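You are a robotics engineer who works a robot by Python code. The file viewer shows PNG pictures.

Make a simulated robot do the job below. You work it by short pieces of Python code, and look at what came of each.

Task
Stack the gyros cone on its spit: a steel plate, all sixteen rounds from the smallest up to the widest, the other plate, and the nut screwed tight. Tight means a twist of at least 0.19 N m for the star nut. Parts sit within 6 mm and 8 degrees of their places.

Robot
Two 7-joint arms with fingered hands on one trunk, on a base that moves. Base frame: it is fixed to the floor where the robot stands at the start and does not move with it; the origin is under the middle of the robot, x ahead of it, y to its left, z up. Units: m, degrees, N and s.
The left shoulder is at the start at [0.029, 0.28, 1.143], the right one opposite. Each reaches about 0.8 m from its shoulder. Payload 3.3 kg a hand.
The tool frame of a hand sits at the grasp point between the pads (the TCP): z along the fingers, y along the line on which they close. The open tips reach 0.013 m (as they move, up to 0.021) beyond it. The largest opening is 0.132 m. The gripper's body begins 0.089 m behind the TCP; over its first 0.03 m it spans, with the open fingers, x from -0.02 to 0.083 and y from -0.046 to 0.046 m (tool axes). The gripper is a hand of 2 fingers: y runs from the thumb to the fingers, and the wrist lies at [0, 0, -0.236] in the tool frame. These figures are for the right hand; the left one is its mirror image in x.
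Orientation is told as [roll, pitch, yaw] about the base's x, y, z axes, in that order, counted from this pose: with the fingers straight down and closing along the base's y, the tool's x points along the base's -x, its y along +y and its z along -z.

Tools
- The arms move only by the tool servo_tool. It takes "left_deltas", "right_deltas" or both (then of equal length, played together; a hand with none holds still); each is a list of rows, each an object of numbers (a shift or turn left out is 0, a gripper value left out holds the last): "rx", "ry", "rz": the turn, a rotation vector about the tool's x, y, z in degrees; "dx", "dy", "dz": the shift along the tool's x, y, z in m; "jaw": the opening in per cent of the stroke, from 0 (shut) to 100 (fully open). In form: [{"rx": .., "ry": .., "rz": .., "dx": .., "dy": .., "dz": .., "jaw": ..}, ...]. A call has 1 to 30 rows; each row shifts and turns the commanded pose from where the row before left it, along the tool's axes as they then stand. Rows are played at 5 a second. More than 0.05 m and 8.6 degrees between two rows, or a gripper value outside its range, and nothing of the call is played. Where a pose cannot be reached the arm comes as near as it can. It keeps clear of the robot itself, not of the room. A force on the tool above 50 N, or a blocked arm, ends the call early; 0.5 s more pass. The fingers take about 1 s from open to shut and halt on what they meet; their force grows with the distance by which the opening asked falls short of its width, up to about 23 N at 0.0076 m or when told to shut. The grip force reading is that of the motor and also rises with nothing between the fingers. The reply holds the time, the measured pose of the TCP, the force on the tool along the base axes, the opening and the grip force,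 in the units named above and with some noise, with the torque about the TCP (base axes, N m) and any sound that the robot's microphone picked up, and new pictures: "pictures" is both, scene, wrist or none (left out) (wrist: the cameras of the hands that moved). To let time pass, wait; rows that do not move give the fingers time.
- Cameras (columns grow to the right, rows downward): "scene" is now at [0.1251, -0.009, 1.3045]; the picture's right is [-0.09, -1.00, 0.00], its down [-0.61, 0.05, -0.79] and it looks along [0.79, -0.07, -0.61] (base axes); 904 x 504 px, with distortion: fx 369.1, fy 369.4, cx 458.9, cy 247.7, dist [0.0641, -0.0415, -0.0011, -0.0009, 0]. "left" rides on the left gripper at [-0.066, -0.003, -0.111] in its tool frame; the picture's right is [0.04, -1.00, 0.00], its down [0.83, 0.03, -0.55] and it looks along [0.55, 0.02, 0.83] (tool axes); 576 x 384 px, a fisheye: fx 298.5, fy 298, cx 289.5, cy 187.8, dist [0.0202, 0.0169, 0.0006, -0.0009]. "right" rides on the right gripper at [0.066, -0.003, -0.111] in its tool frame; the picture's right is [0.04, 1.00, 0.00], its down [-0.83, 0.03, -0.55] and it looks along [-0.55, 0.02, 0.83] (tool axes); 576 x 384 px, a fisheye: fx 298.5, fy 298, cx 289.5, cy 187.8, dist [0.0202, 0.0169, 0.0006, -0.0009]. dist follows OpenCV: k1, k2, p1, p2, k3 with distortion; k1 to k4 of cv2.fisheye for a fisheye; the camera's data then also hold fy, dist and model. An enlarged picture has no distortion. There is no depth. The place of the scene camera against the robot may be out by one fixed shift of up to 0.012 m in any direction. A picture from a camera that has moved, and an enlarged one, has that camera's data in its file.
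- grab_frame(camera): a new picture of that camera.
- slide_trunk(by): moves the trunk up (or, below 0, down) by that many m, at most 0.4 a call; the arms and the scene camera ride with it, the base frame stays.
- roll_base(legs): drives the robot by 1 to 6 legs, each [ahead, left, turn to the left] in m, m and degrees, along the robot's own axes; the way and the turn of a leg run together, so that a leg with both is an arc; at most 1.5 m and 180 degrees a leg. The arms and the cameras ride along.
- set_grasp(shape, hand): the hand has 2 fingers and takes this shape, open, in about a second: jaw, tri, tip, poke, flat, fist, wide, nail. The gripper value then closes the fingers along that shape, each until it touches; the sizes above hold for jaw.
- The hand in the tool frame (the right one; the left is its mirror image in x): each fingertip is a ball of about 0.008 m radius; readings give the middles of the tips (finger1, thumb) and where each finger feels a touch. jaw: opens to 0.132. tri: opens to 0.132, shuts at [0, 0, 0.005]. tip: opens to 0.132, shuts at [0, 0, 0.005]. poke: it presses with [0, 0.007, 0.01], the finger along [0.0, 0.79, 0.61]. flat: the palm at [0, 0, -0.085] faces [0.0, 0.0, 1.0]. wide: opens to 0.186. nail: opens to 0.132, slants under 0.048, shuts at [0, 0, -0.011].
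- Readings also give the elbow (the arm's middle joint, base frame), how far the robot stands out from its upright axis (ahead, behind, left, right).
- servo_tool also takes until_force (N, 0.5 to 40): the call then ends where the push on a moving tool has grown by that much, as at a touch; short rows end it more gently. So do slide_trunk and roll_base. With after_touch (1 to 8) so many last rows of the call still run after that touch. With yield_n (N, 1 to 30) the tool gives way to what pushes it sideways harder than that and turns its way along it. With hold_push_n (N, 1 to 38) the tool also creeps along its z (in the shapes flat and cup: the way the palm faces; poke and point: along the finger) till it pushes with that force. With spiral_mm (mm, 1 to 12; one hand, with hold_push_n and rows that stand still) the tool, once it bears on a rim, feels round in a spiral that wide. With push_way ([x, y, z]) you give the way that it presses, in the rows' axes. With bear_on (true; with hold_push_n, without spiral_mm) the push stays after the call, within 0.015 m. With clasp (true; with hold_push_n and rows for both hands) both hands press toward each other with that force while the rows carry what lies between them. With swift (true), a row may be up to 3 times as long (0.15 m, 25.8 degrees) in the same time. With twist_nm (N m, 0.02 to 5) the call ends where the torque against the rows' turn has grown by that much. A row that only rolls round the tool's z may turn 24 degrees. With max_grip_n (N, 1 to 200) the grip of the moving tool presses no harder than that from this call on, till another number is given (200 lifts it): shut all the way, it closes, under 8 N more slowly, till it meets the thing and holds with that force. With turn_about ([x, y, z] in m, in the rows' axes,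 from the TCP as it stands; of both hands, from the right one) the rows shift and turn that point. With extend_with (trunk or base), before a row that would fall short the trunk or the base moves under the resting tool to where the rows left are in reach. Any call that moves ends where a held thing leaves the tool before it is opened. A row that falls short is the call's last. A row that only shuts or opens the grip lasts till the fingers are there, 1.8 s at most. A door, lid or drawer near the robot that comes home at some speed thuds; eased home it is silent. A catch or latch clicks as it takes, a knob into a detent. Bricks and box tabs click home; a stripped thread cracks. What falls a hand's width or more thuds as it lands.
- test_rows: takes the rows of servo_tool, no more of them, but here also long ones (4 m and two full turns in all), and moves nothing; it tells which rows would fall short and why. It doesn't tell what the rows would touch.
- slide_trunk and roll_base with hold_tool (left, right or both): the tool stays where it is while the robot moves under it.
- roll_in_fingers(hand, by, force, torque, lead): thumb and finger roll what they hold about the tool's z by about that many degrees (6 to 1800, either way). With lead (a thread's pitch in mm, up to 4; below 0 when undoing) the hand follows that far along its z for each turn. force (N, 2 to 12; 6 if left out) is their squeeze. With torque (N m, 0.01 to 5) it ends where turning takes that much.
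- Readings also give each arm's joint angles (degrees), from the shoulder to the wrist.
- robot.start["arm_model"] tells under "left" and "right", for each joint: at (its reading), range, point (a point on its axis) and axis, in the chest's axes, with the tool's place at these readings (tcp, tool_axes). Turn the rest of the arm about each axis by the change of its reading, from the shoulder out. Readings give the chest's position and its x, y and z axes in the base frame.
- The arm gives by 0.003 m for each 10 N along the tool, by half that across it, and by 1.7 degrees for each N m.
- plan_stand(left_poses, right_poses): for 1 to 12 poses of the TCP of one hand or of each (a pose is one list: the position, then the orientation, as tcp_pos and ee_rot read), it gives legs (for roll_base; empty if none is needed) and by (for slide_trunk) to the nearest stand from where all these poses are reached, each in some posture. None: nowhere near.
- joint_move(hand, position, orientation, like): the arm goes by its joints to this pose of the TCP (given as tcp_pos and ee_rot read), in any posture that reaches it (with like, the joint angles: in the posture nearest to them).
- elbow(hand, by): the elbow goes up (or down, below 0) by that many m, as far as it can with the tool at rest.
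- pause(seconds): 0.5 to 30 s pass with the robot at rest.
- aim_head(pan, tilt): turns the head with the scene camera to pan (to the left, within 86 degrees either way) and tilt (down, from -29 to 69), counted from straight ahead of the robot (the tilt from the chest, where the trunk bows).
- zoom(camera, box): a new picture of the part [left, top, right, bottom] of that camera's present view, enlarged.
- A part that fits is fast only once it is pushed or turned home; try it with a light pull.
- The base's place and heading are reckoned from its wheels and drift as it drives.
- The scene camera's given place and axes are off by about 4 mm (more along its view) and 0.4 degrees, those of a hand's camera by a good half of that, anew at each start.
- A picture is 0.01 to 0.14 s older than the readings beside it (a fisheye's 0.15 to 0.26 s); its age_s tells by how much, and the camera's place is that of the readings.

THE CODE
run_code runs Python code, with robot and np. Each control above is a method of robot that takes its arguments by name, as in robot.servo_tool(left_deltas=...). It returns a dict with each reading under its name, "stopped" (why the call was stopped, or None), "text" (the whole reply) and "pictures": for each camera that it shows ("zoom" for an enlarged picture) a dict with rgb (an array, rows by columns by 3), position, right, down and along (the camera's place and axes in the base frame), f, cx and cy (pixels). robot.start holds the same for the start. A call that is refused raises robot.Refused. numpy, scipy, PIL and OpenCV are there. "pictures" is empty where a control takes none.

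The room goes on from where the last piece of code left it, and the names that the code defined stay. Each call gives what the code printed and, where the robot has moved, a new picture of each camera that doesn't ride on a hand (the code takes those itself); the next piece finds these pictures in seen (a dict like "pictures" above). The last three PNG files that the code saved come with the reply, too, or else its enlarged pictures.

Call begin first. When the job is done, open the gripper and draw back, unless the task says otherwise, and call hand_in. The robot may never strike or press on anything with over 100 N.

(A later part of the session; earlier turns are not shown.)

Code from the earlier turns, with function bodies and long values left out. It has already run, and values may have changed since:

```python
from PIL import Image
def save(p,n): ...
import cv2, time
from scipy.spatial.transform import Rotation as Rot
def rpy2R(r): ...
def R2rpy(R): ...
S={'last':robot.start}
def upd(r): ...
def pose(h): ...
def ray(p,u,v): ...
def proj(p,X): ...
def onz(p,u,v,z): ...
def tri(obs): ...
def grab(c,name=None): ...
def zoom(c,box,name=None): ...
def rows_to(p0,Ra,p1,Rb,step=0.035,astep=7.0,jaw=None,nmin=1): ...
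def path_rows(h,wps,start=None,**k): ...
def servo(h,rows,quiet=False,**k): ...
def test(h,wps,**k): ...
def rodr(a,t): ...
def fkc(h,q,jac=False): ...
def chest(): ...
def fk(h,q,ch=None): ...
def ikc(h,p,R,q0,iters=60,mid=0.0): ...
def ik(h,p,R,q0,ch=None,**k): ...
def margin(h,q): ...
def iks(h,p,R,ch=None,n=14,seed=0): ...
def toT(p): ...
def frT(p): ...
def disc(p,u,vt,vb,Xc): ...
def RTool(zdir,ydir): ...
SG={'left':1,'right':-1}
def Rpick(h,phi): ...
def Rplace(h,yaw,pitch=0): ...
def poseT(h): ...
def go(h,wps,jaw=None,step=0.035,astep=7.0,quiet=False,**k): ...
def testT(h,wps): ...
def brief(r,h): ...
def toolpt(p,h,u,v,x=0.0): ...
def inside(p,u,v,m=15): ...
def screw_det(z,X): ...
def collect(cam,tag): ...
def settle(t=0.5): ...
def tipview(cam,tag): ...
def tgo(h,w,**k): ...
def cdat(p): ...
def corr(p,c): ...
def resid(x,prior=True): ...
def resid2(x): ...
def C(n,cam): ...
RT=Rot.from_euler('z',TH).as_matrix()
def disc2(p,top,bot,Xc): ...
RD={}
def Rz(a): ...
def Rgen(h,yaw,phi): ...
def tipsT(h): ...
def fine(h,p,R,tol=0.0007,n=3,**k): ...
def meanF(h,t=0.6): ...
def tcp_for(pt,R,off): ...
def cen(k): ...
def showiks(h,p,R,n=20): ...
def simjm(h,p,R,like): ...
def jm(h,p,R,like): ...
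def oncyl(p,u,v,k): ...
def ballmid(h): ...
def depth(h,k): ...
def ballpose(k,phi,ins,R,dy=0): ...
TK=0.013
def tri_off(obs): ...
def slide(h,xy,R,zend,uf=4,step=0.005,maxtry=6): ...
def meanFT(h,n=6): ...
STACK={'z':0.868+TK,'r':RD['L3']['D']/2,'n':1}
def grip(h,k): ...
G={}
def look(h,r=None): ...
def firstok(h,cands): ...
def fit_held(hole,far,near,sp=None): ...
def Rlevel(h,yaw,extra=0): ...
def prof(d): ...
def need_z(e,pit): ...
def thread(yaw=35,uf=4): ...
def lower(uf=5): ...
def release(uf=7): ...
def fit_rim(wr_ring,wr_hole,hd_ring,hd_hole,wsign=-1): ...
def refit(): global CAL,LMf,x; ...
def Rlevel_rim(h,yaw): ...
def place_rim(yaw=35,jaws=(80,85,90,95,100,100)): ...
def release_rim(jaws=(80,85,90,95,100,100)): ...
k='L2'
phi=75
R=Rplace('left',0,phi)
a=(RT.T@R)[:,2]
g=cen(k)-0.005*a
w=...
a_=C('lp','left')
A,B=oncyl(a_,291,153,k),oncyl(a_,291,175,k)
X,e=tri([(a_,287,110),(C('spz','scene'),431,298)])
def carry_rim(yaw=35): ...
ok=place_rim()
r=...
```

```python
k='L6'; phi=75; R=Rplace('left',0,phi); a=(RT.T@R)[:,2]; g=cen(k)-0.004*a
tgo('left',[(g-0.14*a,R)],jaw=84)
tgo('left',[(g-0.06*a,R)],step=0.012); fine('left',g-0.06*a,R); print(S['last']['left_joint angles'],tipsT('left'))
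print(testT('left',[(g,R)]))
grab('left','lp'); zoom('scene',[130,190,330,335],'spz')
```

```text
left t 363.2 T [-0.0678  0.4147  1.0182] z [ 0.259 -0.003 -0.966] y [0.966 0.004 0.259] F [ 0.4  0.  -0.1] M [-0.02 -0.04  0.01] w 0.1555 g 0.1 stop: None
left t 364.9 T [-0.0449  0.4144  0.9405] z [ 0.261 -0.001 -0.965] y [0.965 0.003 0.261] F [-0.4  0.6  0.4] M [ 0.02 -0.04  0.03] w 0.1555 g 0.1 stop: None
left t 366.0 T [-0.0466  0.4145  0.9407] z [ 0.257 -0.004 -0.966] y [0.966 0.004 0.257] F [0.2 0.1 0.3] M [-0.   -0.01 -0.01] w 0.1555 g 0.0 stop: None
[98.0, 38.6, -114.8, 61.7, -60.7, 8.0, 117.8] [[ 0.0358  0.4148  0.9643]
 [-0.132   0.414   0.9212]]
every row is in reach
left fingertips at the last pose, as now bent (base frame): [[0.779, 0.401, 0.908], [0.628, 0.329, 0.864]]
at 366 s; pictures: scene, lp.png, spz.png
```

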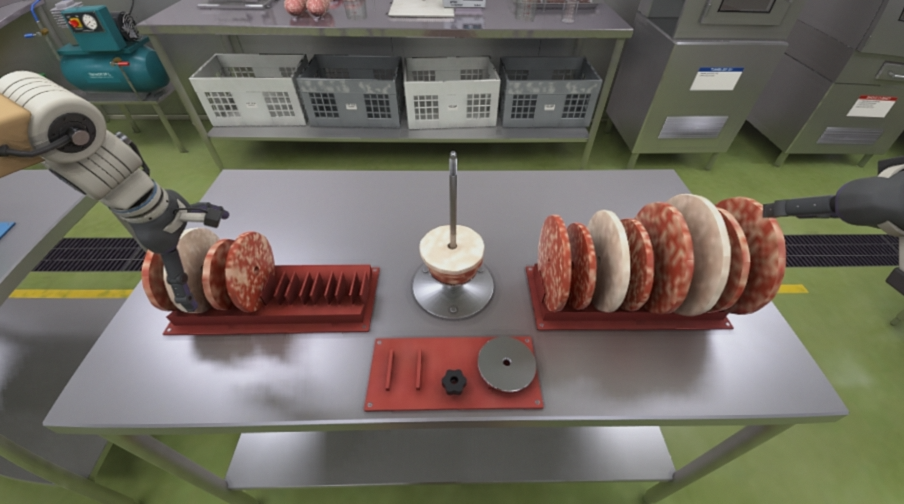

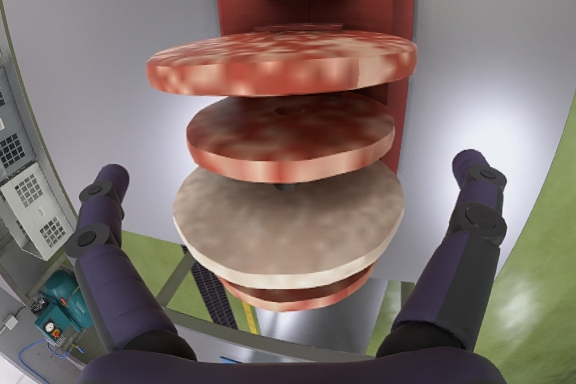

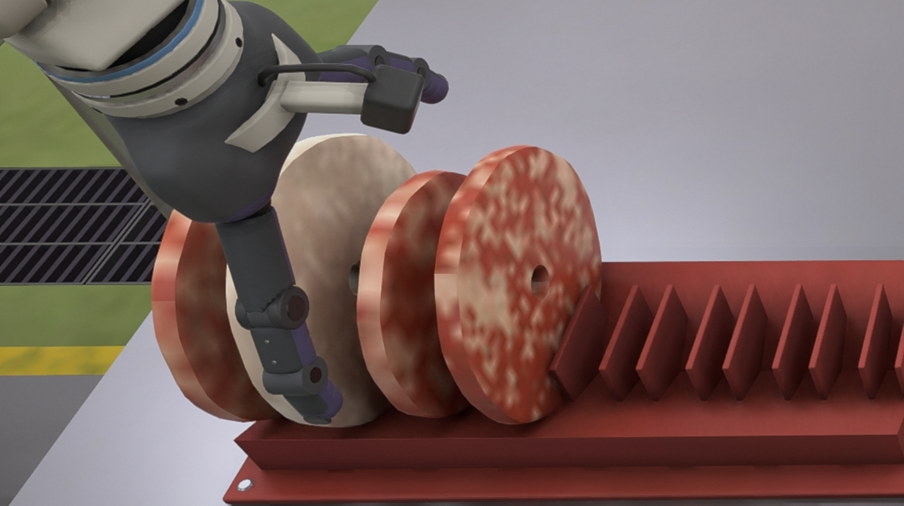

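```python
a_=C('lp','left'); A,B=oncyl(a_,291,161,k),oncyl(a_,291,183,k); print(A,B,(A[1]+B[1])/2)
g[1]=float(np.clip((A[1]+B[1])/2+0.0008,g[1]-0.002,g[1]+0.002))
r=go('left',[(g,R)],step=0.004,until_force=3)
if r['stopped']: raise RuntimeError(r['text'])
fine('left',g,R); print(tipsT('left'))
r=servo('left',[{'jaw':j} for j in (80,76,73,70,67,64,62,62)]); print(r.get('left_touch'),r['left_fingertips'])
G.update(k=k,h='left'); grab('left','lp0')
p,Q=poseT('left'); go('left',[(p+[0,0,0.015],None)],step=0.004); print(meanF('left'),S['last'].get('left_touch'),S['last']['left_grip_force'])
grab('left','lp')
```

```text
[-0.0471  0.4101  0.9416] [-0.0467  0.4214  0.9417] 0.4157234025242713
left t 369.4 T [-0.031   0.4156  0.8852] z [ 0.262  0.003 -0.965] y [ 0.965 -0.003  0.262] F [0.3 0.2 0.4] M [ 0.02 -0.03 -0.01] w 0.1555 g 0.1 stop: None
left t 371.6 T [-0.0306  0.4161  0.8835] z [ 0.26   0.003 -0.965] y [0.965 0.004 0.261] F [ 0.5 -0.7 -0.7] M [-0.03  0.    0.  ] w 0.1555 g 0.0 stop: None
[[ 0.0517  0.4165  0.9074]
 [-0.116   0.4157  0.8637]]
left t 374.3 T [-0.0321  0.4156  0.8835] z [ 0.259  0.002 -0.966] y [0.966 0.003 0.259] F [-2.1 -0.5  1.3] M [-0.    0.01  0.03] w 0.1271 g 22.7 stop: None
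[[-0.0005, 0.0622, 0.0083], [0.0006, -0.0625, -0.0009]] [[0.0001, 0.067, 0.0062], [-0.0001, -0.069, 0.0067]]
left t 375.4 T [-0.031   0.4164  0.8984] z [ 0.259  0.001 -0.966] y [0.966 0.003 0.259] F [ 0.6 -0.2 -0.6] M [ 0.01 -0.02 -0.02] w 0.127 g 22.8 stop: None
[ 0.2148  0.241  -2.17  ] [[0.0003, 0.0619, 0.0078], [0.0001, -0.0621, 0.0007]] 23.0
at 376 s; pictures: scene, lp0.png, lp.png
```

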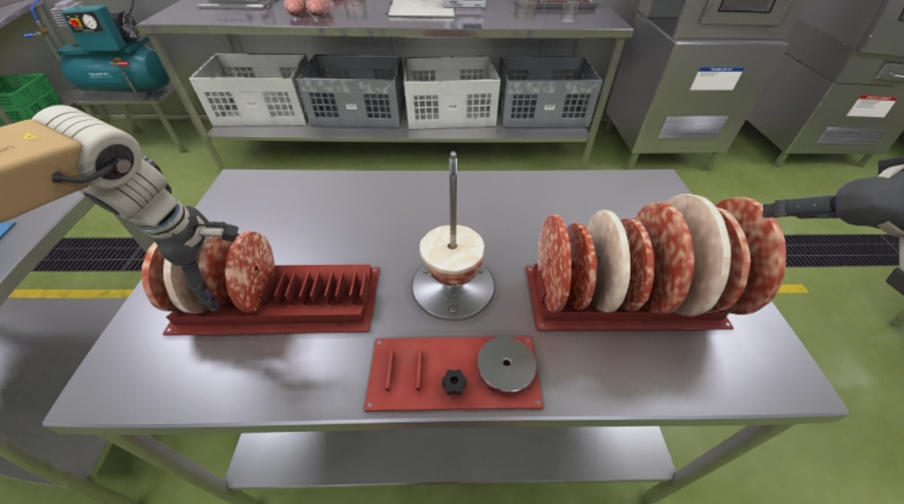

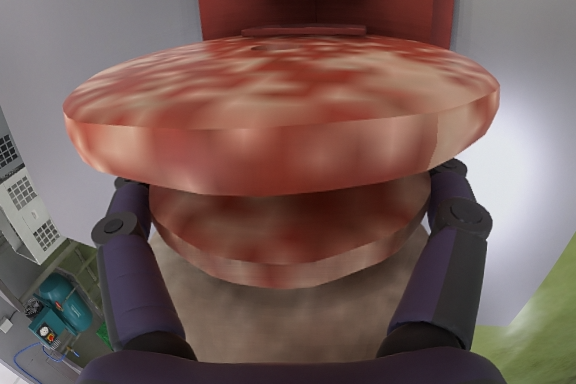

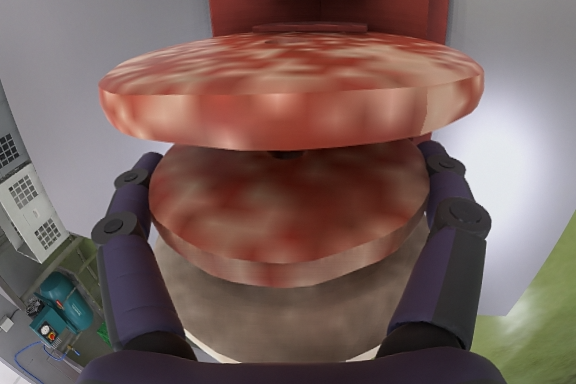

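```python
carry_rim()
```

```text
left t 379.5 T [-0.0635  0.4139  1.0583] z [ 0.259  0.001 -0.966] y [0.966 0.003 0.259] F [ 0.5 -0.3 -1.4] M [-0.01  0.04 -0.02] w 0.127 g 23.0 stop: None
[ 0.0863 -0.0745 -2.45  ]
path 0
left t 389.1 T [-0.0019  0.0052  1.1537] z [ 0.82  -0.572 -0.003] y [-0.572 -0.82   0.002] F [ 0.1 -0.2 -1.7] M [ 0.02 -0.01 -0.02] w 0.127 g 23.6 stop: None
left t 390.8 T [-0.0042  0.0028  1.1442] z [ 0.82  -0.572 -0.007] y [-0.572 -0.82   0.   ] F [ 0.2  0.5 -2.3] M [-0.01 -0.04  0.  ] w 0.127 g 23.0 stop: None
[-0.6562 -0.5621 -1.7   ] [[0.0006, 0.0617, 0.0068], [-0.0003, -0.061, 0.0008]] [82.5, 23.0, -109.5, 94.9, 29.0, -37.0, -11.7]
at 391 s; pictures: scene, lp.png, lpz.png, spz.png
```

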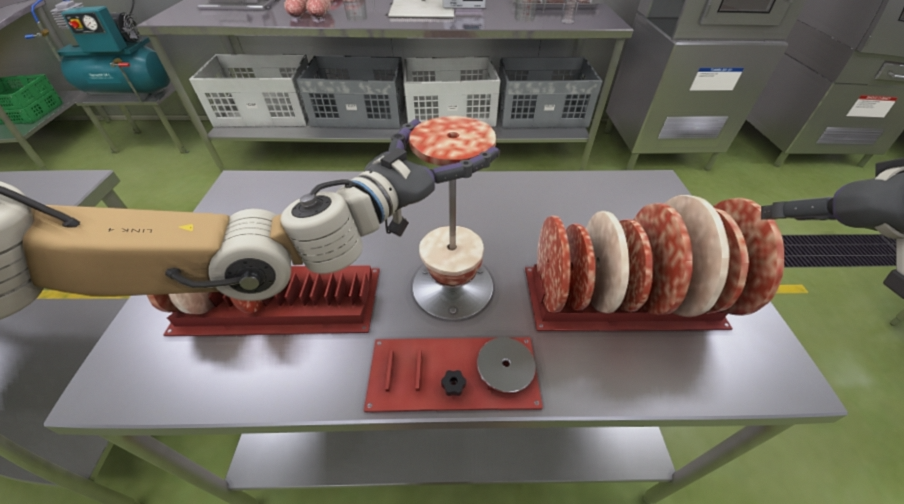

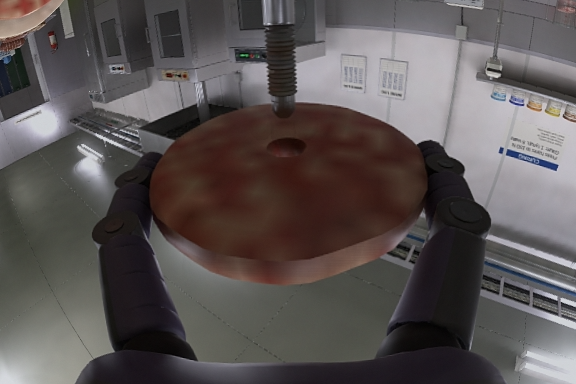

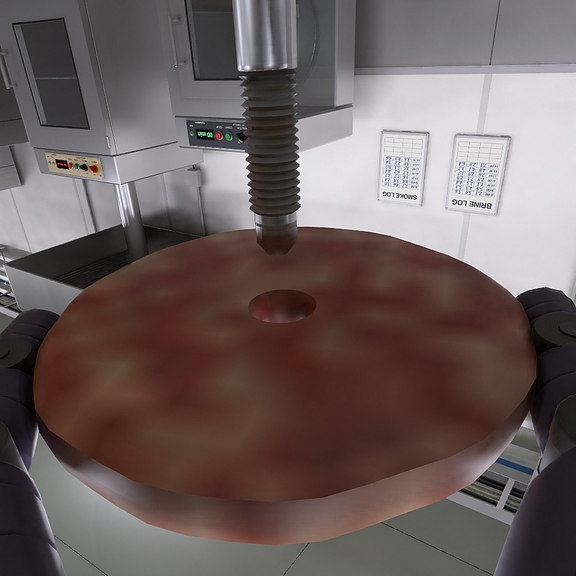

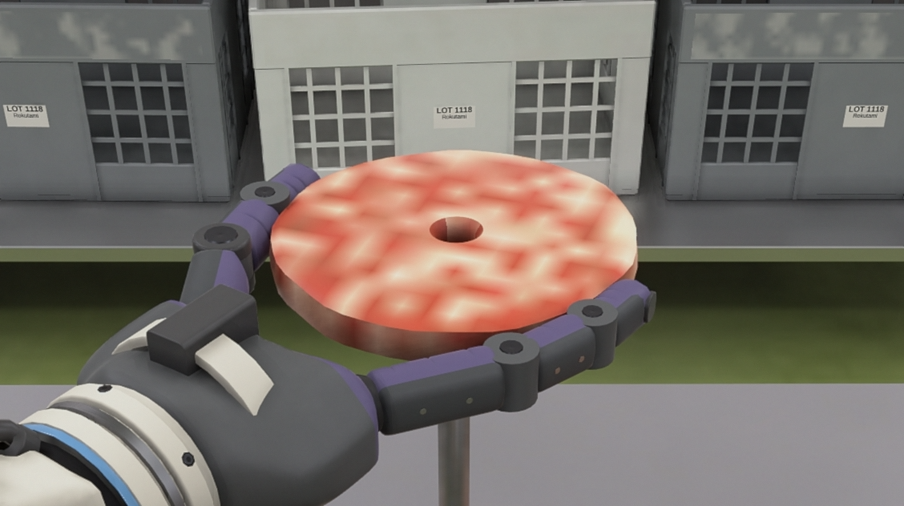

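```python
fit_rim([(300,227),(280,503),(35,380),(535,365)],(282,306),[(460,150),(455,333),(272,238),(636,235)],(456,229))
ok=place_rim(); print(ok,S['last']['left_joint angles'])
def over_rim(k,jaw,phi=75,via=True):
    R=Rplace('left',0,phi); a=(RT.T@R)[:,2]; g=cen(k)-0.004*a
    w=firstok('left',[[([-0.14,0.22,1.06],Rplace('left',25,35)),(g-0.15*a,R)],[([-0.13,0.17,1.05],Rgen('left',30,45)),(g-0.15*a,R)]]); r=go('left',w,jaw=jaw)
    if r['stopped']: raise RuntimeError(r['stopped'])
    tgo('left',[(g-0.06*a,R)],step=0.012); fine('left',g-0.06*a,R); print(S['last']['left_joint angles'],tipsT('left'))
    print(testT('left',[(g,R)])[:200])
    grab('left','lp'); zoom('scene',[130,190,330,335],'spz')
    return g,R
if ok:
    release_rim(jaws=(68,72,76,80,84,84))
    k='L8'; g,R=over_rim(k,88,phi=72)
```

```text
centre [ 0.0016 -0.0011  1.1441] tilt 2.194384074920957 HO [-0.0002 -0.0001  0.007 ] N [0.9995 0.0105 0.03  ] [-0.2 -1.1  0.  -0.6  1.4 -1.7 -1.3 -0.2  0.5 -0.  -0.9  0.6 -0.9 -1.2]
left t 393.2 T [-0.0069  0.0022  1.1379] z [ 0.817 -0.576  0.029] y [-0.577 -0.817  0.006] F [ 0.3 -0.  -2. ] M [0.01 0.02 0.04] w 0.127 g 23.2 stop: None
  slide [-0.006   0.0053  1.0947] [ 0.4 -0.3 -1. ] 
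  slide [-0.0068  0.0056  0.9562] [-0.6 -0.7 -1.3] 
  slide [-0.0054  0.0032  0.9326] [-0.3  0.3 -2.6] 
left t 406.2 T [-0.0058  0.002   0.9288] z [ 0.822 -0.569  0.026] y [-0.57  -0.822  0.003] F [-1.4  1.   1.9] M [ 0.08 -0.02  0.03] w 0.127 g 22.8 stop: stopped in row 6 (left hand): the force on the tool changed by as much as was asked; the commanded pose now lies on the row's line, as far along as the tool got
seat z 0.9222666542042763 expected 0.92 [-1.2164  1.2123  1.49  ]
True [50.2, 3.0, -114.0, 40.2, 49.6, -7.8, -9.2]
left t 412.5 T [-0.0798  0.0558  0.9968] z [ 0.818 -0.575  0.024] y [-0.575 -0.818  0.01 ] F [-0.2 -0.5  0.5] M [ 0.01  0.   -0.01] w 0.1548 g 0.0 stop: None
{'z': 0.933, 'r': 0.06483044505946067, 'n': 5}
path 0
left t 418.3 T [-0.0783  0.5052  1.0275] z [ 0.311 -0.003 -0.951] y [0.951 0.001 0.311] F [ 0.1 -0.4 -0.2] M [ 0.02  0.01 -0.02] w 0.164 g 0.1 stop: None
left t 420.4 T [-0.0479  0.5074  0.9439] z [ 0.309 -0.005 -0.951] y [0.951 0.003 0.309] F [0.4 0.2 0.7] M [-0.02  0.01 -0.01] w 0.164 g 0.1 stop: None
left t 421.1 T [-0.0495  0.5066  0.9446] z [ 0.311  0.005 -0.951] y [ 0.951 -0.     0.311] F [-0.1  0.3 -0.1] M [-0.04  0.01 -0.02] w 0.164 g 0.0 stop: None
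[98.2, 46.4, -117.2, 54.3, -56.7, 12.6, 104.6] [[ 0.0348  0.5073  0.9773]
 [-0.1367  0.507   0.923 ]]
every row is in reach
left fingertips at the last pose, as now bent (base frame): [[0.74, 0.484, 0.92], [0.585, 0.411, 0.865]]
at 421 s; pictures: scene, stk.png, lp.png, spz.png
```

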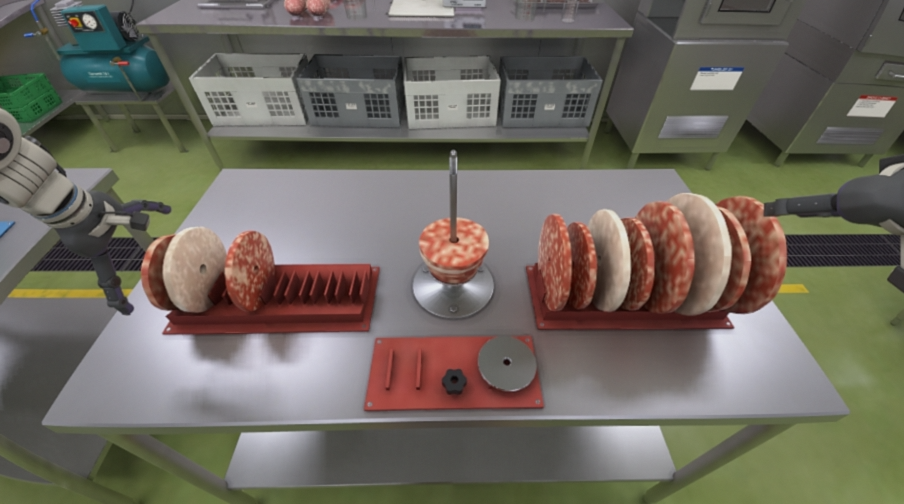

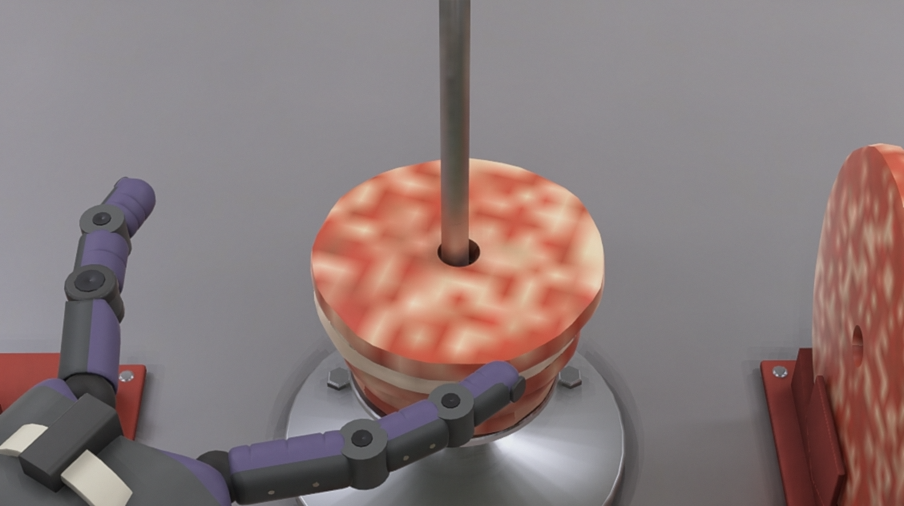

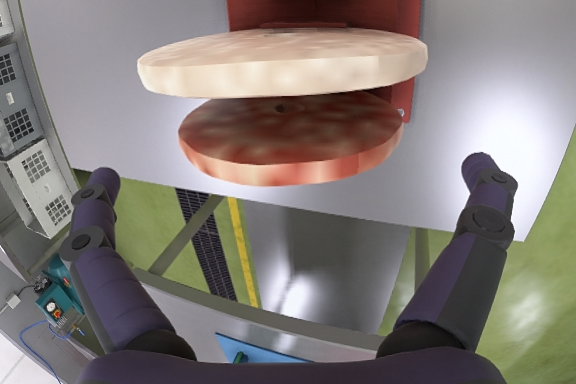

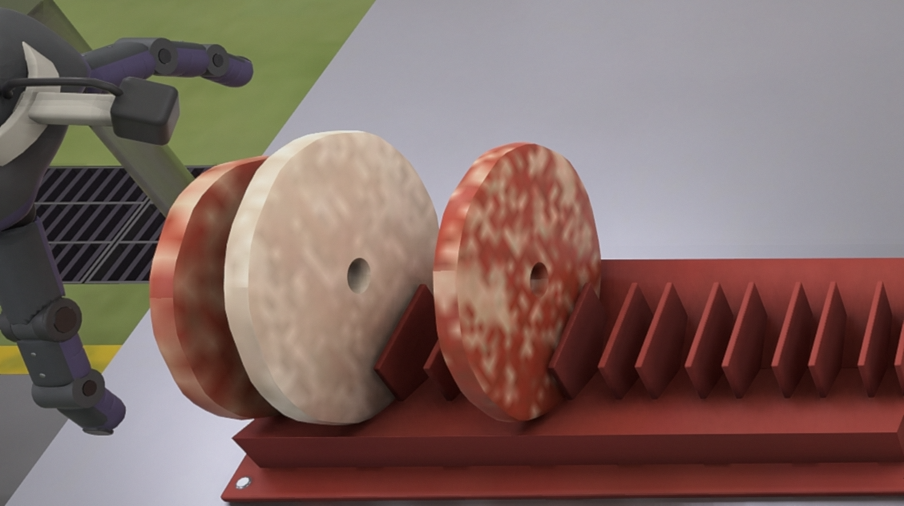

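```python
STACK['z']=0.935
def take_rim(k,g,R,v1,v2,jaws):
    a_=C('lp','left'); A,B=oncyl(a_,291,v1,k),oncyl(a_,291,v2,k); print(A,B,(A[1]+B[1])/2)
    g[1]=float(np.clip((A[1]+B[1])/2+0.0005,g[1]-0.002,g[1]+0.002))
    r=go('left',[(g,R)],step=0.004,until_force=3)
    if r['stopped']: raise RuntimeError(r['text'])
    fine('left',g,R); print(tipsT('left'))
    r=servo('left',[{'jaw':j} for j in jaws]); print(r.get('left_touch'),r['left_fingertips'])
    G.update(k=k,h='left'); grab('left','lp0')
    p,Q=poseT('left'); go('left',[(p+[0,0,0.015],None)],step=0.004); F=meanF('left'); print(F,S['last'].get('left_touch'),S['last']['left_grip_force'])
    grab('left','lp'); return F
F=take_rim(k,g,R,164,186,(84,80,77,74,71,68,66,66))
```

```text
[-0.0521  0.503   0.9485] [-0.0517  0.5142  0.9487] 0.5085725236340457
left t 425.6 T [-0.033   0.5077  0.8875] z [ 0.311  0.005 -0.951] y [ 0.951 -0.     0.311] F [-0.6  0.2  0.4] M [-0.06 -0.01  0.02] w 0.164 g 0.1 stop: None
left t 427.0 T [-0.0303  0.5092  0.888 ] z [ 0.306  0.005 -0.952] y [ 0.952 -0.     0.306] F [0.2 0.9 0.1] M [ 0.01 -0.    0.  ] w 0.164 g 0.1 stop: None
[[ 0.0542  0.5099  0.9203]
 [-0.1176  0.5096  0.8669]]
left t 430.0 T [-0.0304  0.5095  0.8882] z [ 0.307  0.005 -0.952] y [ 0.952 -0.     0.307] F [-2.7  0.2  2.5] M [-0.03  0.   -0.01] w 0.1277 g 11.9 stop: None
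[[0.0001, 0.0654, -0.0155], [-0.0002, -0.0597, -0.0313]] [[0.0001, 0.0739, 0.0043], [-0.0003, -0.0762, 0.003]]
left t 431.3 T [-0.0311  0.5099  0.903 ] z [ 0.306  0.005 -0.952] y [ 0.952 -0.     0.306] F [-0.6 -0.1 -2. ] M [-0.01  0.    0.01] w 0.1279 g 15.9 stop: None
[-0.0901 -0.2119 -2.23  ] [[0.0003, 0.0652, 0.0016], [-0.0002, -0.0662, -0.0041]] 13.8
at 432 s; pictures: scene, lp0.png, lp.png
```

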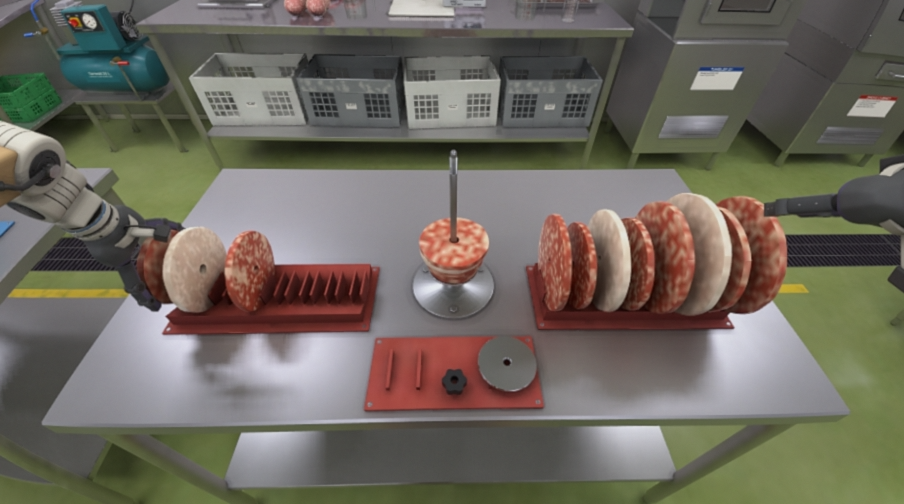

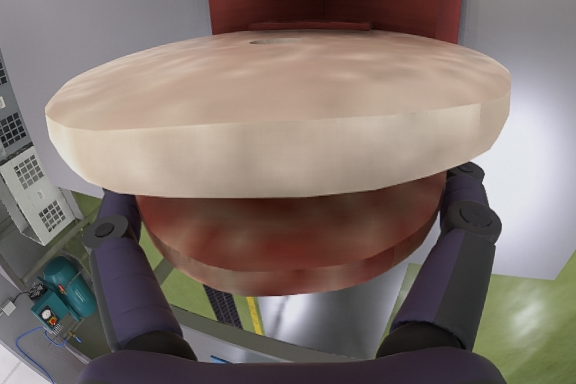

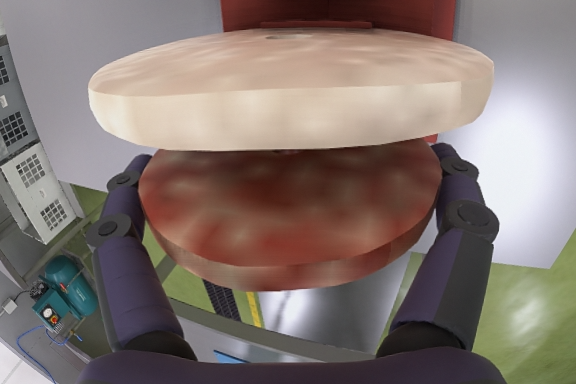

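```python
z0=grab('left')['rgb']
for i in range(3):
    r=settle(2.0); print(r['left_touch'],r['left_grip_force'],r['left_gripper_width'],r['left_fingertips'],r['left_mean force'])
z1=grab('left')['rgb']; Image.fromarray(np.hstack([z0,z1])).save('cmp.png')
```

```text
[[-0.0001, 0.0649, 0.0026], [0.0003, -0.0675, -0.0032]] 14.2 0.1269 [[-0.0002, 0.0709, 0.0048], [0.0003, -0.0743, 0.0039]] [0.06, 0.04, -2.05]
[[-0.0006, 0.065, 0.0022], [0.0, -0.0673, -0.0027]] 13.5 0.1269 [[-0.0002, 0.0709, 0.0048], [0.0003, -0.0743, 0.0039]] [0.15, 0.04, -2.22]
[[-0.0004, 0.0648, 0.0022], [0.0001, -0.0668, -0.0027]] 13.8 0.1269 [[-0.0002, 0.0709, 0.0048], [0.0003, -0.0743, 0.0039]] [0.3, -0.13, -2.23]
at 438 s; pictures: scene, cmp.png
```

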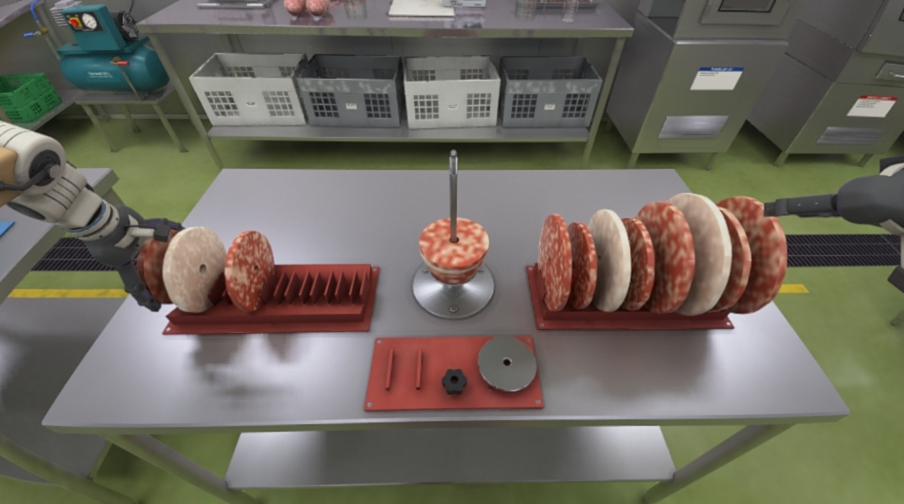

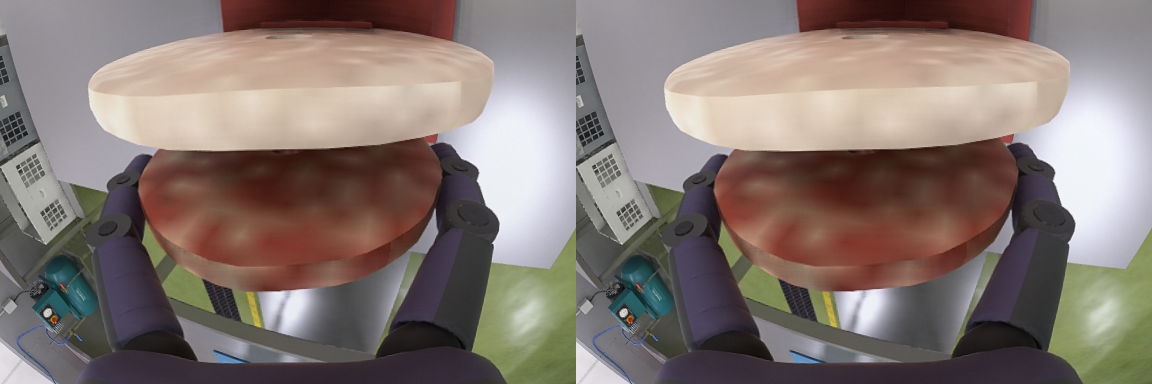

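```python
carry_rim()
```

```text
left t 441.4 T [-0.062   0.5108  1.0631] z [ 0.306  0.005 -0.952] y [ 0.952 -0.     0.306] F [ 0.9 -0.3 -1.6] M [ 0.    0.   -0.02] w 0.127 g 14.3 stop: None
[-0.1924  0.247  -2.06  ]
path 0
left t 451.6 T [-0.0025  0.0028  1.1544] z [ 0.82  -0.572  0.007] y [-0.572 -0.82   0.   ] F [ 0.3  0.7 -1.8] M [ 0.    0.01 -0.01] w 0.1277 g 15.5 stop: None
left t 453.6 T [-0.005   0.0024  1.1431] z [ 0.82  -0.572  0.001] y [-0.572 -0.82   0.003] F [ 0.4 -0.3 -1.1] M [ 0.01  0.03 -0.01] w 0.1277 g 15.4 stop: None
[-0.566   0.6248 -2.38  ] [[0.0001, 0.0639, -0.0007], [0.0, -0.0674, -0.0017]] [81.1, 23.4, -107.7, 95.3, 29.2, -36.7, -13.4]
at 454 s; pictures: scene, lp.png, lpz.png, spz.png
```

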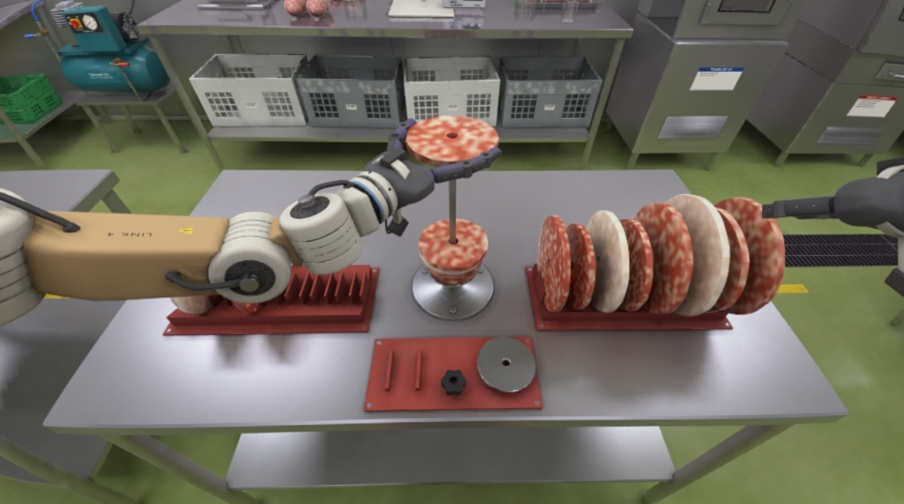

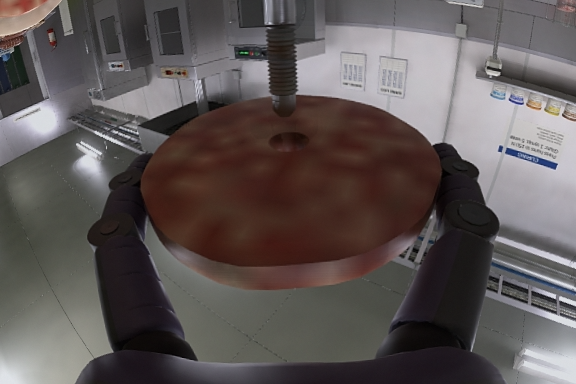

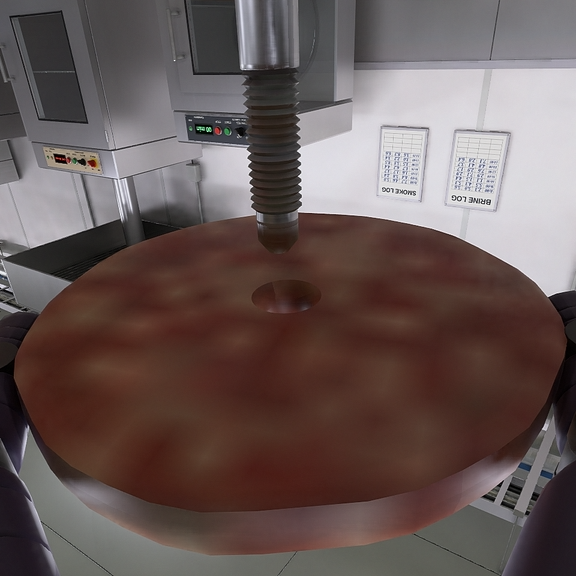

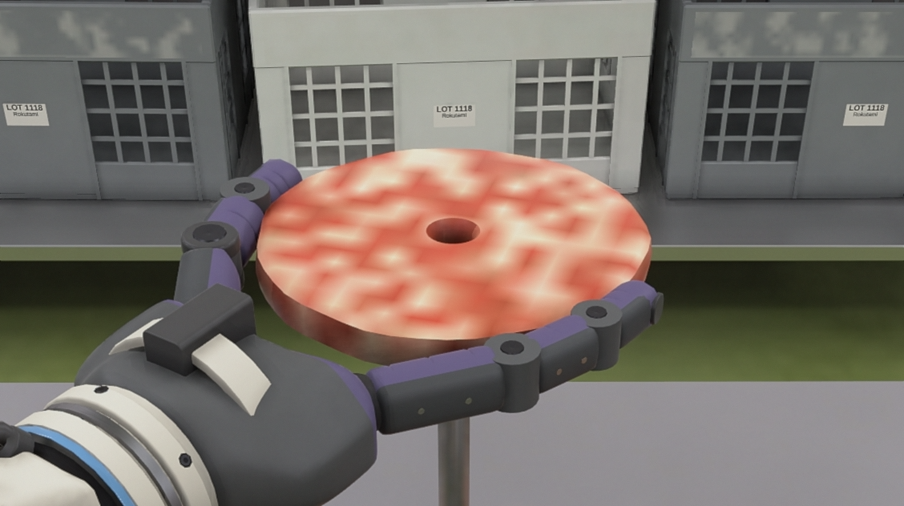

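```python
fit_rim([(310,213),(280,511),(16,365),(565,340)],(286,297),[(455,149),(455,339),(258,243),(651,238)],(453,230))
ok=place_rim(); print(ok,S['last']['left_joint angles'])
if ok: release_rim(jaws=(70,74,78,82,86,88,88))
INRACK=['L5','L7']+['R%d'%i for i in range(1,9)]
def hand_pts(h,w=0.02):
    s=-SG[h]; t=w/2+0.008; pts=[]
    for sy in (1,-1):
        for y,z,r in ((t,0.005,0.008),(t+0.014,-0.010,0.009),(0.5*t+0.03,-0.026,0.009),(0.5*t+0.0365,-0.043,0.010),(0.04,-0.065,0.010),(0.03,-0.1,0.022)): pts.append((0,sy*y,z,r))
    pts+=[(0,0,-0.105,0.022),(0,0,-0.14,0.042),(0,0,-0.19,0.048),(0,0,-0.236,0.05),(s*0.068,0,-0.11,0.022),(s*0.04,0,-0.12,0.012)]
    return np.array(pts)
def cyl_d(Pn,c,ax,r,hh):
    e=Pn-c; a=e@ax; rad=np.linalg.norm(e-np.outer(a,ax),axis=1); da=np.abs(a)-hh; dr=rad-r
    return np.where((da<0)&(dr<0),np.maximum(da,dr),np.hypot(np.maximum(da,0),np.maximum(dr,0)))
def clear(h,wps,held=None,skip=(),w=0.02,start=None):
    p,R=start or poseT(h); R=RT@R if start is None else R; hp=hand_pts(h,w); best={}
    obs={k:(cen(k),np.array([0,1.,0]),RD[k]['D']/2,TK/2) for k in INRACK if k not in skip}
    obs['spit']=(np.array([0,0,0.96]),np.array([0,0,1.]),0.006,0.161); obs['stack']=(np.array([0,0,(STACK['z']+0.862)/2]),np.array([0,0,1.]),STACK['r'],(STACK['z']-0.862)/2)
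    obs['table']=(np.array([0,0,0.7]),np.array([0,0,1.]),1.0,0.1)
    for n_ in skip: obs.pop(n_,None)
    for j,(q,Q) in enumerate(wps):
        q=p if q is None else np.array(q,float); Q=R if Q is None else Q; rv=Rot.from_matrix(R.T@Q).as_rotvec()
        for s in np.linspace(0,1,16):
            pp=p+s*(q-p); M=RT.T@R@Rot.from_rotvec(s*rv).as_matrix(); Pn=pp+hp[:,:3]@M.T; rad=hp[:,3]; nh=len(rad)
            if held:
                n=G['N']; e1=np.cross(n,[1,0,0]); e1/=np.linalg.norm(e1); e2=np.cross(n,e1); an=np.linspace(0,2*np.pi,48)
                ring=np.vstack([G['HO']+f*(RD[G['k']]['D']/2-0.005)*(np.outer(np.cos(an),e1)+np.outer(np.sin(an),e2)) for f in (1,0.8,0.6,0.4,0.2)])
                Pn=np.vstack([Pn,pp+ring@M.T]); rad=np.r_[rad,np.full(len(ring),0.007)]
            for k_,o in obs.items():
                d=cyl_d(Pn,*o)-rad; i=d.argmin()
                if k_ not in best or d[i]<best[k_][0]: best[k_]=(round(float(d[i]),3),j,'hand%d'%i if i<nh else 'disc')
        p,R=q,Q
    return sorted([(v[0],k_,v[1],v[2]) for k_,v in best.items()])[:4]
def deep_pose(h,k,phi=50,psi=72,l=0.024,back=0,tau=0):
    R=Rpick(h,phi)@Rot.from_euler('x',tau,degrees=True).as_matrix(); f=np.radians(phi); a=np.array([np.cos(f),0,-np.sin(f)]); s=np.radians(psi)
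    b=cen(k)+l*np.array([-np.cos(s),0,np.sin(s)])-back*a
    return tcp_for(b,R,np.array([0,0,0.005])),R
if ok:
    k='L5'; pre=deep_pose('left',k,back=RD[k]['D']/2+0.0)
    w=[([-0.14,0.20,1.04],Rgen('left',20,30)),pre]
    print(clear('left',w,w=0.16),testT('left',w+[deep_pose('left',k)]))
```

```text
centre [0.002  0.0003 1.1419] tilt 2.396186424754982 HO [-0.0009 -0.0015  0.0077] N [ 0.9991 -0.0035  0.0429] [ 0.  -0.8 -0.4 -0.5  0.9 -1.6 -1.1  0.   0.4  0.3 -1.3  1.  -1.2 -0.3]
left t 455.6 T [-0.0073  0.0038  1.1368] z [ 0.82  -0.57   0.045] y [-0.571 -0.821  0.   ] F [ 0.1 -0.2 -2.6] M [0.02 0.   0.04] w 0.1277 g 15.2 stop: None
  slide [-0.0086  0.0044  1.0963] [ 0.5  0.6 -2.8] 
  slide [-0.0054  0.0017  0.9565] [-0.6  2.3 -2.5] 
     mean [-0.5  3.4 -1.8]
  slide [-0.006   0.0035  0.9483] [-1.   1.2 -0.7] 
     mean [-0.4  0.8 -1.4]
left t 469.0 T [-0.0056  0.0029  0.946 ] z [ 0.817 -0.575  0.047] y [-0.575 -0.818 -0.003] F [-1.5  1.4  1.1] M [-0.1   0.06  0.  ] w 0.1267 g 11.3 stop: stopped in row 5 (left hand): the force on the tool changed by as much as was asked; the commanded pose now lies on the row's line, as far along as the tool got
seat z 0.9389358505778227 expected 0.935 [-0.5627  0.9335  0.67  ]
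True [52.1, 5.2, -113.9, 45.9, 50.0, -9.6, -11.7]
left t 475.3 T [-0.0814  0.0558  1.0113] z [ 0.815 -0.578  0.045] y [-0.578 -0.816 -0.006] F [-0.4 -0.2 -0.1] M [ 0.02  0.01 -0.01] w 0.1643 g 0.0 stop: None
{'z': 0.9480000000000001, 'r': 0.06883435288272163, 'n': 6}
[(0.007, 'L7', 1, 'hand6'), (0.043, 'L5', 1, 'hand6'), (0.079, 'stack', 0, 'hand6'), (0.113, 'spit', 0, 'hand6')] every row is in reach
left fingertips at the last pose, as now bent (base frame): [[0.753, 0.239, 0.917], [0.676, 0.4, 0.917]]
at 475 s; pictures: scene, stk.png
```

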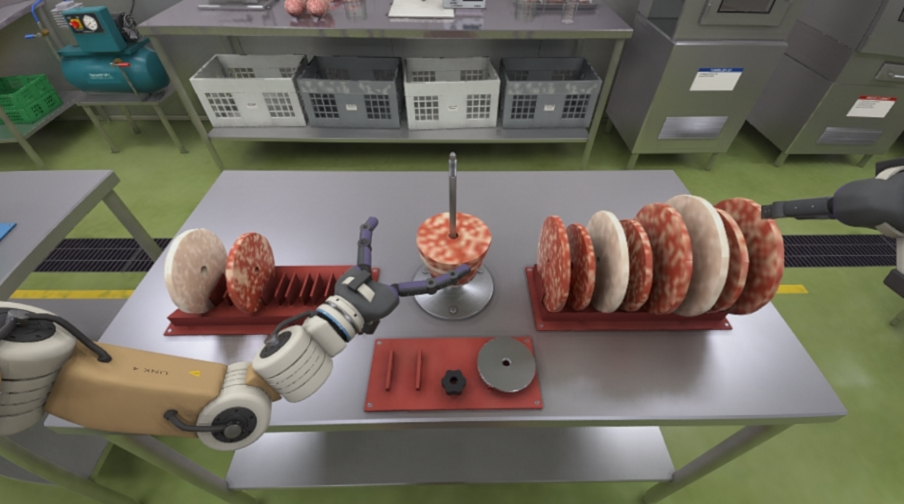

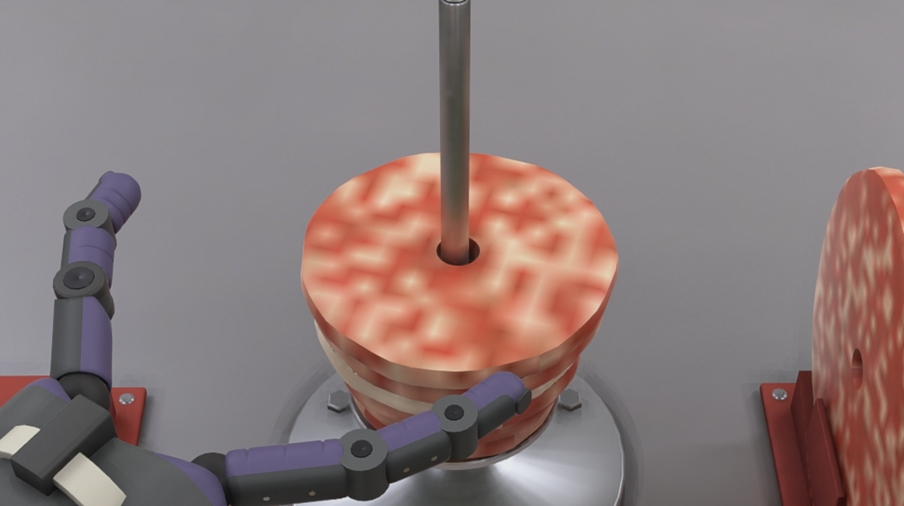

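```python
TK=0.0138; STACK['z']=0.9515
tgo('left',[([-0.15,0.18,1.04],Rgen('left',22,25))])
upd(robot.set_grasp(shape='jaw',hand='left')); servo('left',[{'jaw':24}]*2,quiet=True)
w=[pre]; print(clear('left',w+[deep_pose('left',k)],w=0.032))
tgo('left',w); fine('left',*pre); print(S['last']['left_joint angles'],tipsT('left'))
grab('left','lp'); zoom('left',[170,20,410,260],'lpz')
```

```text
left t 477.5 T [-0.1487  0.1808  1.0384] z [ 0.84  -0.338 -0.424] y [-0.371 -0.929  0.005] F [ 0.8 -0.6  0. ] M [-0.04  0.01 -0.02] w 0.1643 g 0.0 stop: None
[(0.009, 'L5', 1, 'hand0'), (0.027, 'L7', 1, 'hand9'), (0.102, 'table', 1, 'hand0'), (0.165, 'stack', 0, 'hand0')]
left t 483.2 T [-0.0859  0.3675  0.9703] z [ 0.644 -0.004 -0.765] y [-0.006 -1.     0.   ] F [ 0.7 -1.2 -0.6] M [-0.01  0.04  0.02] w 0.0325 g 0.0 stop: None
left t 484.9 T [-0.0877  0.3694  0.9713] z [ 0.643 -0.005 -0.766] y [-0.007 -1.     0.   ] F [ 1.  -0.7  0.4] M [-0.01  0.04 -0.01] w 0.0325 g 0.1 stop: None
[102.3, 59.2, -119.9, 112.0, -41.3, -31.8, 42.9] [[-0.0851  0.347   0.9676]
 [-0.0844  0.3933  0.9685]]
at 485 s; pictures: scene, lp.png, lpz.png
```

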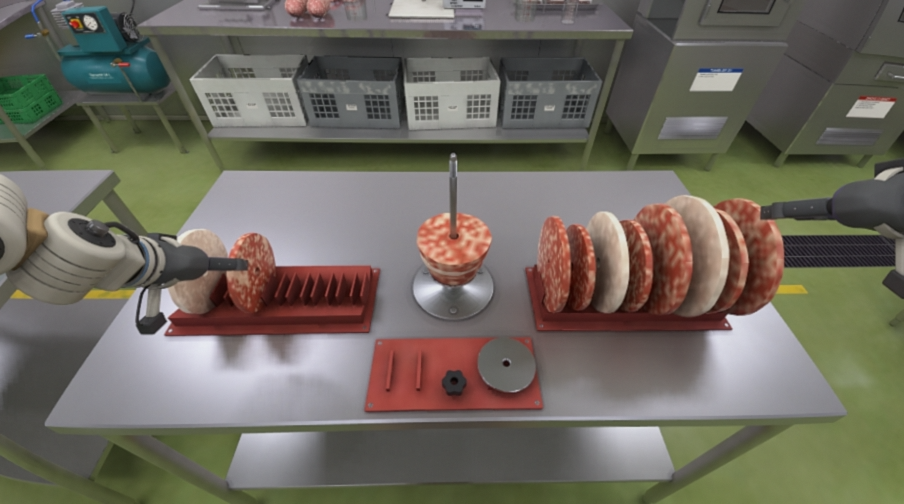

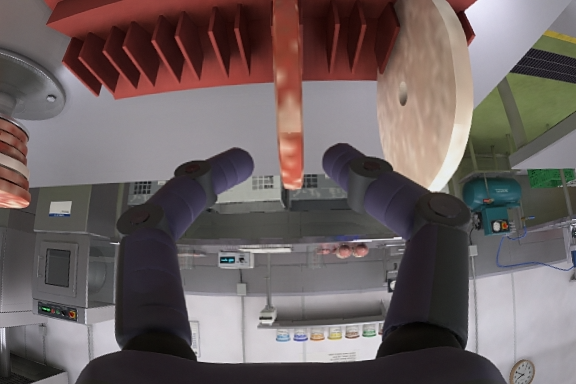

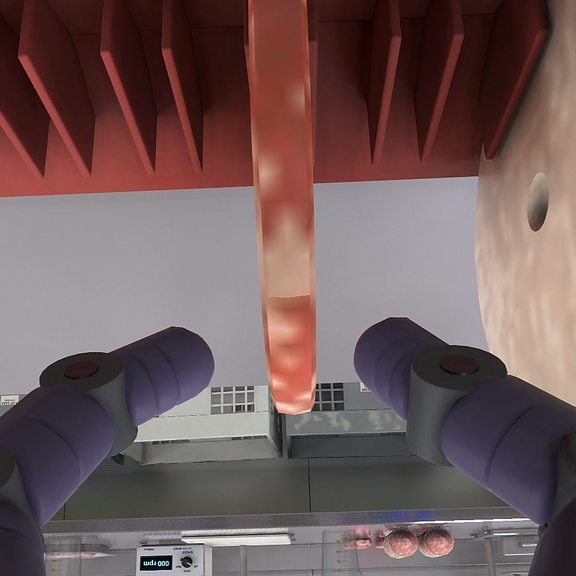

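```python
def grip(h,k,jaws=(18,14,10,6,0,0)):
    r=servo(h,[{'jaw':j} for j in jaws]); print('depth',round(depth(h,k),4),r.get(h+'_touch'))
    p,Q=poseT(h); b=ballmid(h); c=cen(k).copy(); c[1]=b[1]
    G.update(k=k,h=h,HO=Q.T@(c-p),N=Q.T@np.array([0,-SG[h],0.]),B=Q.T@(b-p)); print('HO',G['HO'],'N',G['N'])
def pickpath(h,cands,held=True,skip=(),minc=0.008):
    for i,w in enumerate(cands):
        c=clear(h,w,held=held,skip=skip); t=testT(h,w); okk='every row' in t
        print(i,c,'' if okk else t[:170])
        if okk and c[0][0]>=minc: return w
    raise RuntimeError('no path')
def carry_face(yaw=40,zh=1.165):
    h=G['h'];k=G['k'];s=SG[h]; p1,Q1=poseT(h); Rp=Rplace(h,yaw); r_=RD[k]['D']/2
    hov=(tcp_for([0,0,zh],Rp,G['HO']),Rp); cands=[]
    c0=p1+Q1@G['HO']
    for zc,xc in ((1.08,-0.06),(1.12,-0.06),(1.16,-0.05),(1.10,-0.12),(1.16,-0.10)):
        up=(tcp_for([xc,c0[1],zc],RT@Q1,G['HO']),RT@Q1)
        ym=s*max(0.17,min(abs(c0[1]),0.26))
        Rm=Rplace(h,48)
        cands.append([up,(tcp_for([xc-0.01,ym,max(zc,1.13)],Rm,G['HO']),Rm),(tcp_for([-0.06,s*0.13,zh],Rp,G['HO']),Rp),hov])
    w=pickpath(h,cands)
    r=go(h,w,step=0.016,astep=4)
    if r['stopped']: raise RuntimeError(r['stopped'])
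    print(meanF(h),S['last'].get(h+'_touch'),S['last'][h+'_joint angles']); look(h)
def look(h):
    grab(h,'lp'); zoom(h,[130,0,450,320],'lpz'); zoom('scene',[352,70,552,190],'spz')
def take_deep(h,k,**kw):
    g,R=deep_pose(h,k,**kw)
    r=go(h,[(g,R)],step=0.005,until_force=3)
    if r['stopped']: raise RuntimeError(r['text'])
    fine(h,g,R); grip(h,k); INRACK.remove(k)
    p,Q=poseT(h); r=go(h,[(p+[0,0,0.06],None)],step=0.005); print(meanF(h),S['last'].get(h+'_touch'))
take_deep('left',k); carry_face()
```

```text
left t 488.3 T [-0.043   0.3663  0.915 ] z [ 0.641  0.001 -0.767] y [ 0.001 -1.    -0.   ] F [-0.7 -0.9  0.5] M [-0.02 -0.    0.01] w 0.0325 g 0.1 stop: None
left t 490.1 T [-0.0425  0.3702  0.9143] z [ 0.648 -0.005 -0.762] y [-0.007 -1.     0.001] F [-0.2 -0.5 -0.5] M [ 0.01 -0.   -0.01] w 0.0325 g 0.0 stop: None
left t 492.5 T [-0.0421  0.3699  0.9144] z [ 0.648 -0.005 -0.762] y [-0.007 -1.     0.001] F [-0.3 -0.1 -0.6] M [-0.02 -0.04  0.01] w 0.0157 g 23.1 stop: None
depth 0.0467 [[0.0004, 0.0064, 0.0029], [0.0007, -0.0087, 0.0035]]
HO [-0.0084 -0.0019  0.0282] N [0.0043 1.     0.0054]
left t 495.3 T [-0.0402  0.3704  0.9735] z [ 0.648 -0.004 -0.762] y [-0.005 -1.     0.001] F [ 0.4  0.1 -2.4] M [-0.03 -0.01 -0.01] w 0.0156 g 23.5 stop: None
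[-0.1667  0.0685 -2.48  ] [[0.0001, 0.0064, 0.0029], [0.0, -0.008, 0.0033]]
0 [(0.026, 'spit', 3, 'hand6'), (0.043, 'L7', 0, 'hand8'), (0.072, 'table', 0, 'disc'), (0.16, 'stack', 3, 'hand9')] 
left t 506.9 T [-0.0162  0.0233  1.1667] z [ 0.767 -0.642  0.   ] y [0.001 0.001 1.   ] F [ 0.9 -1.1 -2.1] M [0.05 0.04 0.02] w 0.015 g 22.3 stop: None
[ 0.2028 -0.0858 -2.36  ] [[-0.0004, 0.0058, 0.002], [-0.0003, -0.0072, 0.0027]] [82.3, 31.1, -102.9, 100.8, 21.7, -29.6, 78.1]
at 508 s; pictures: scene, lp.png, lpz.png, spz.png
```

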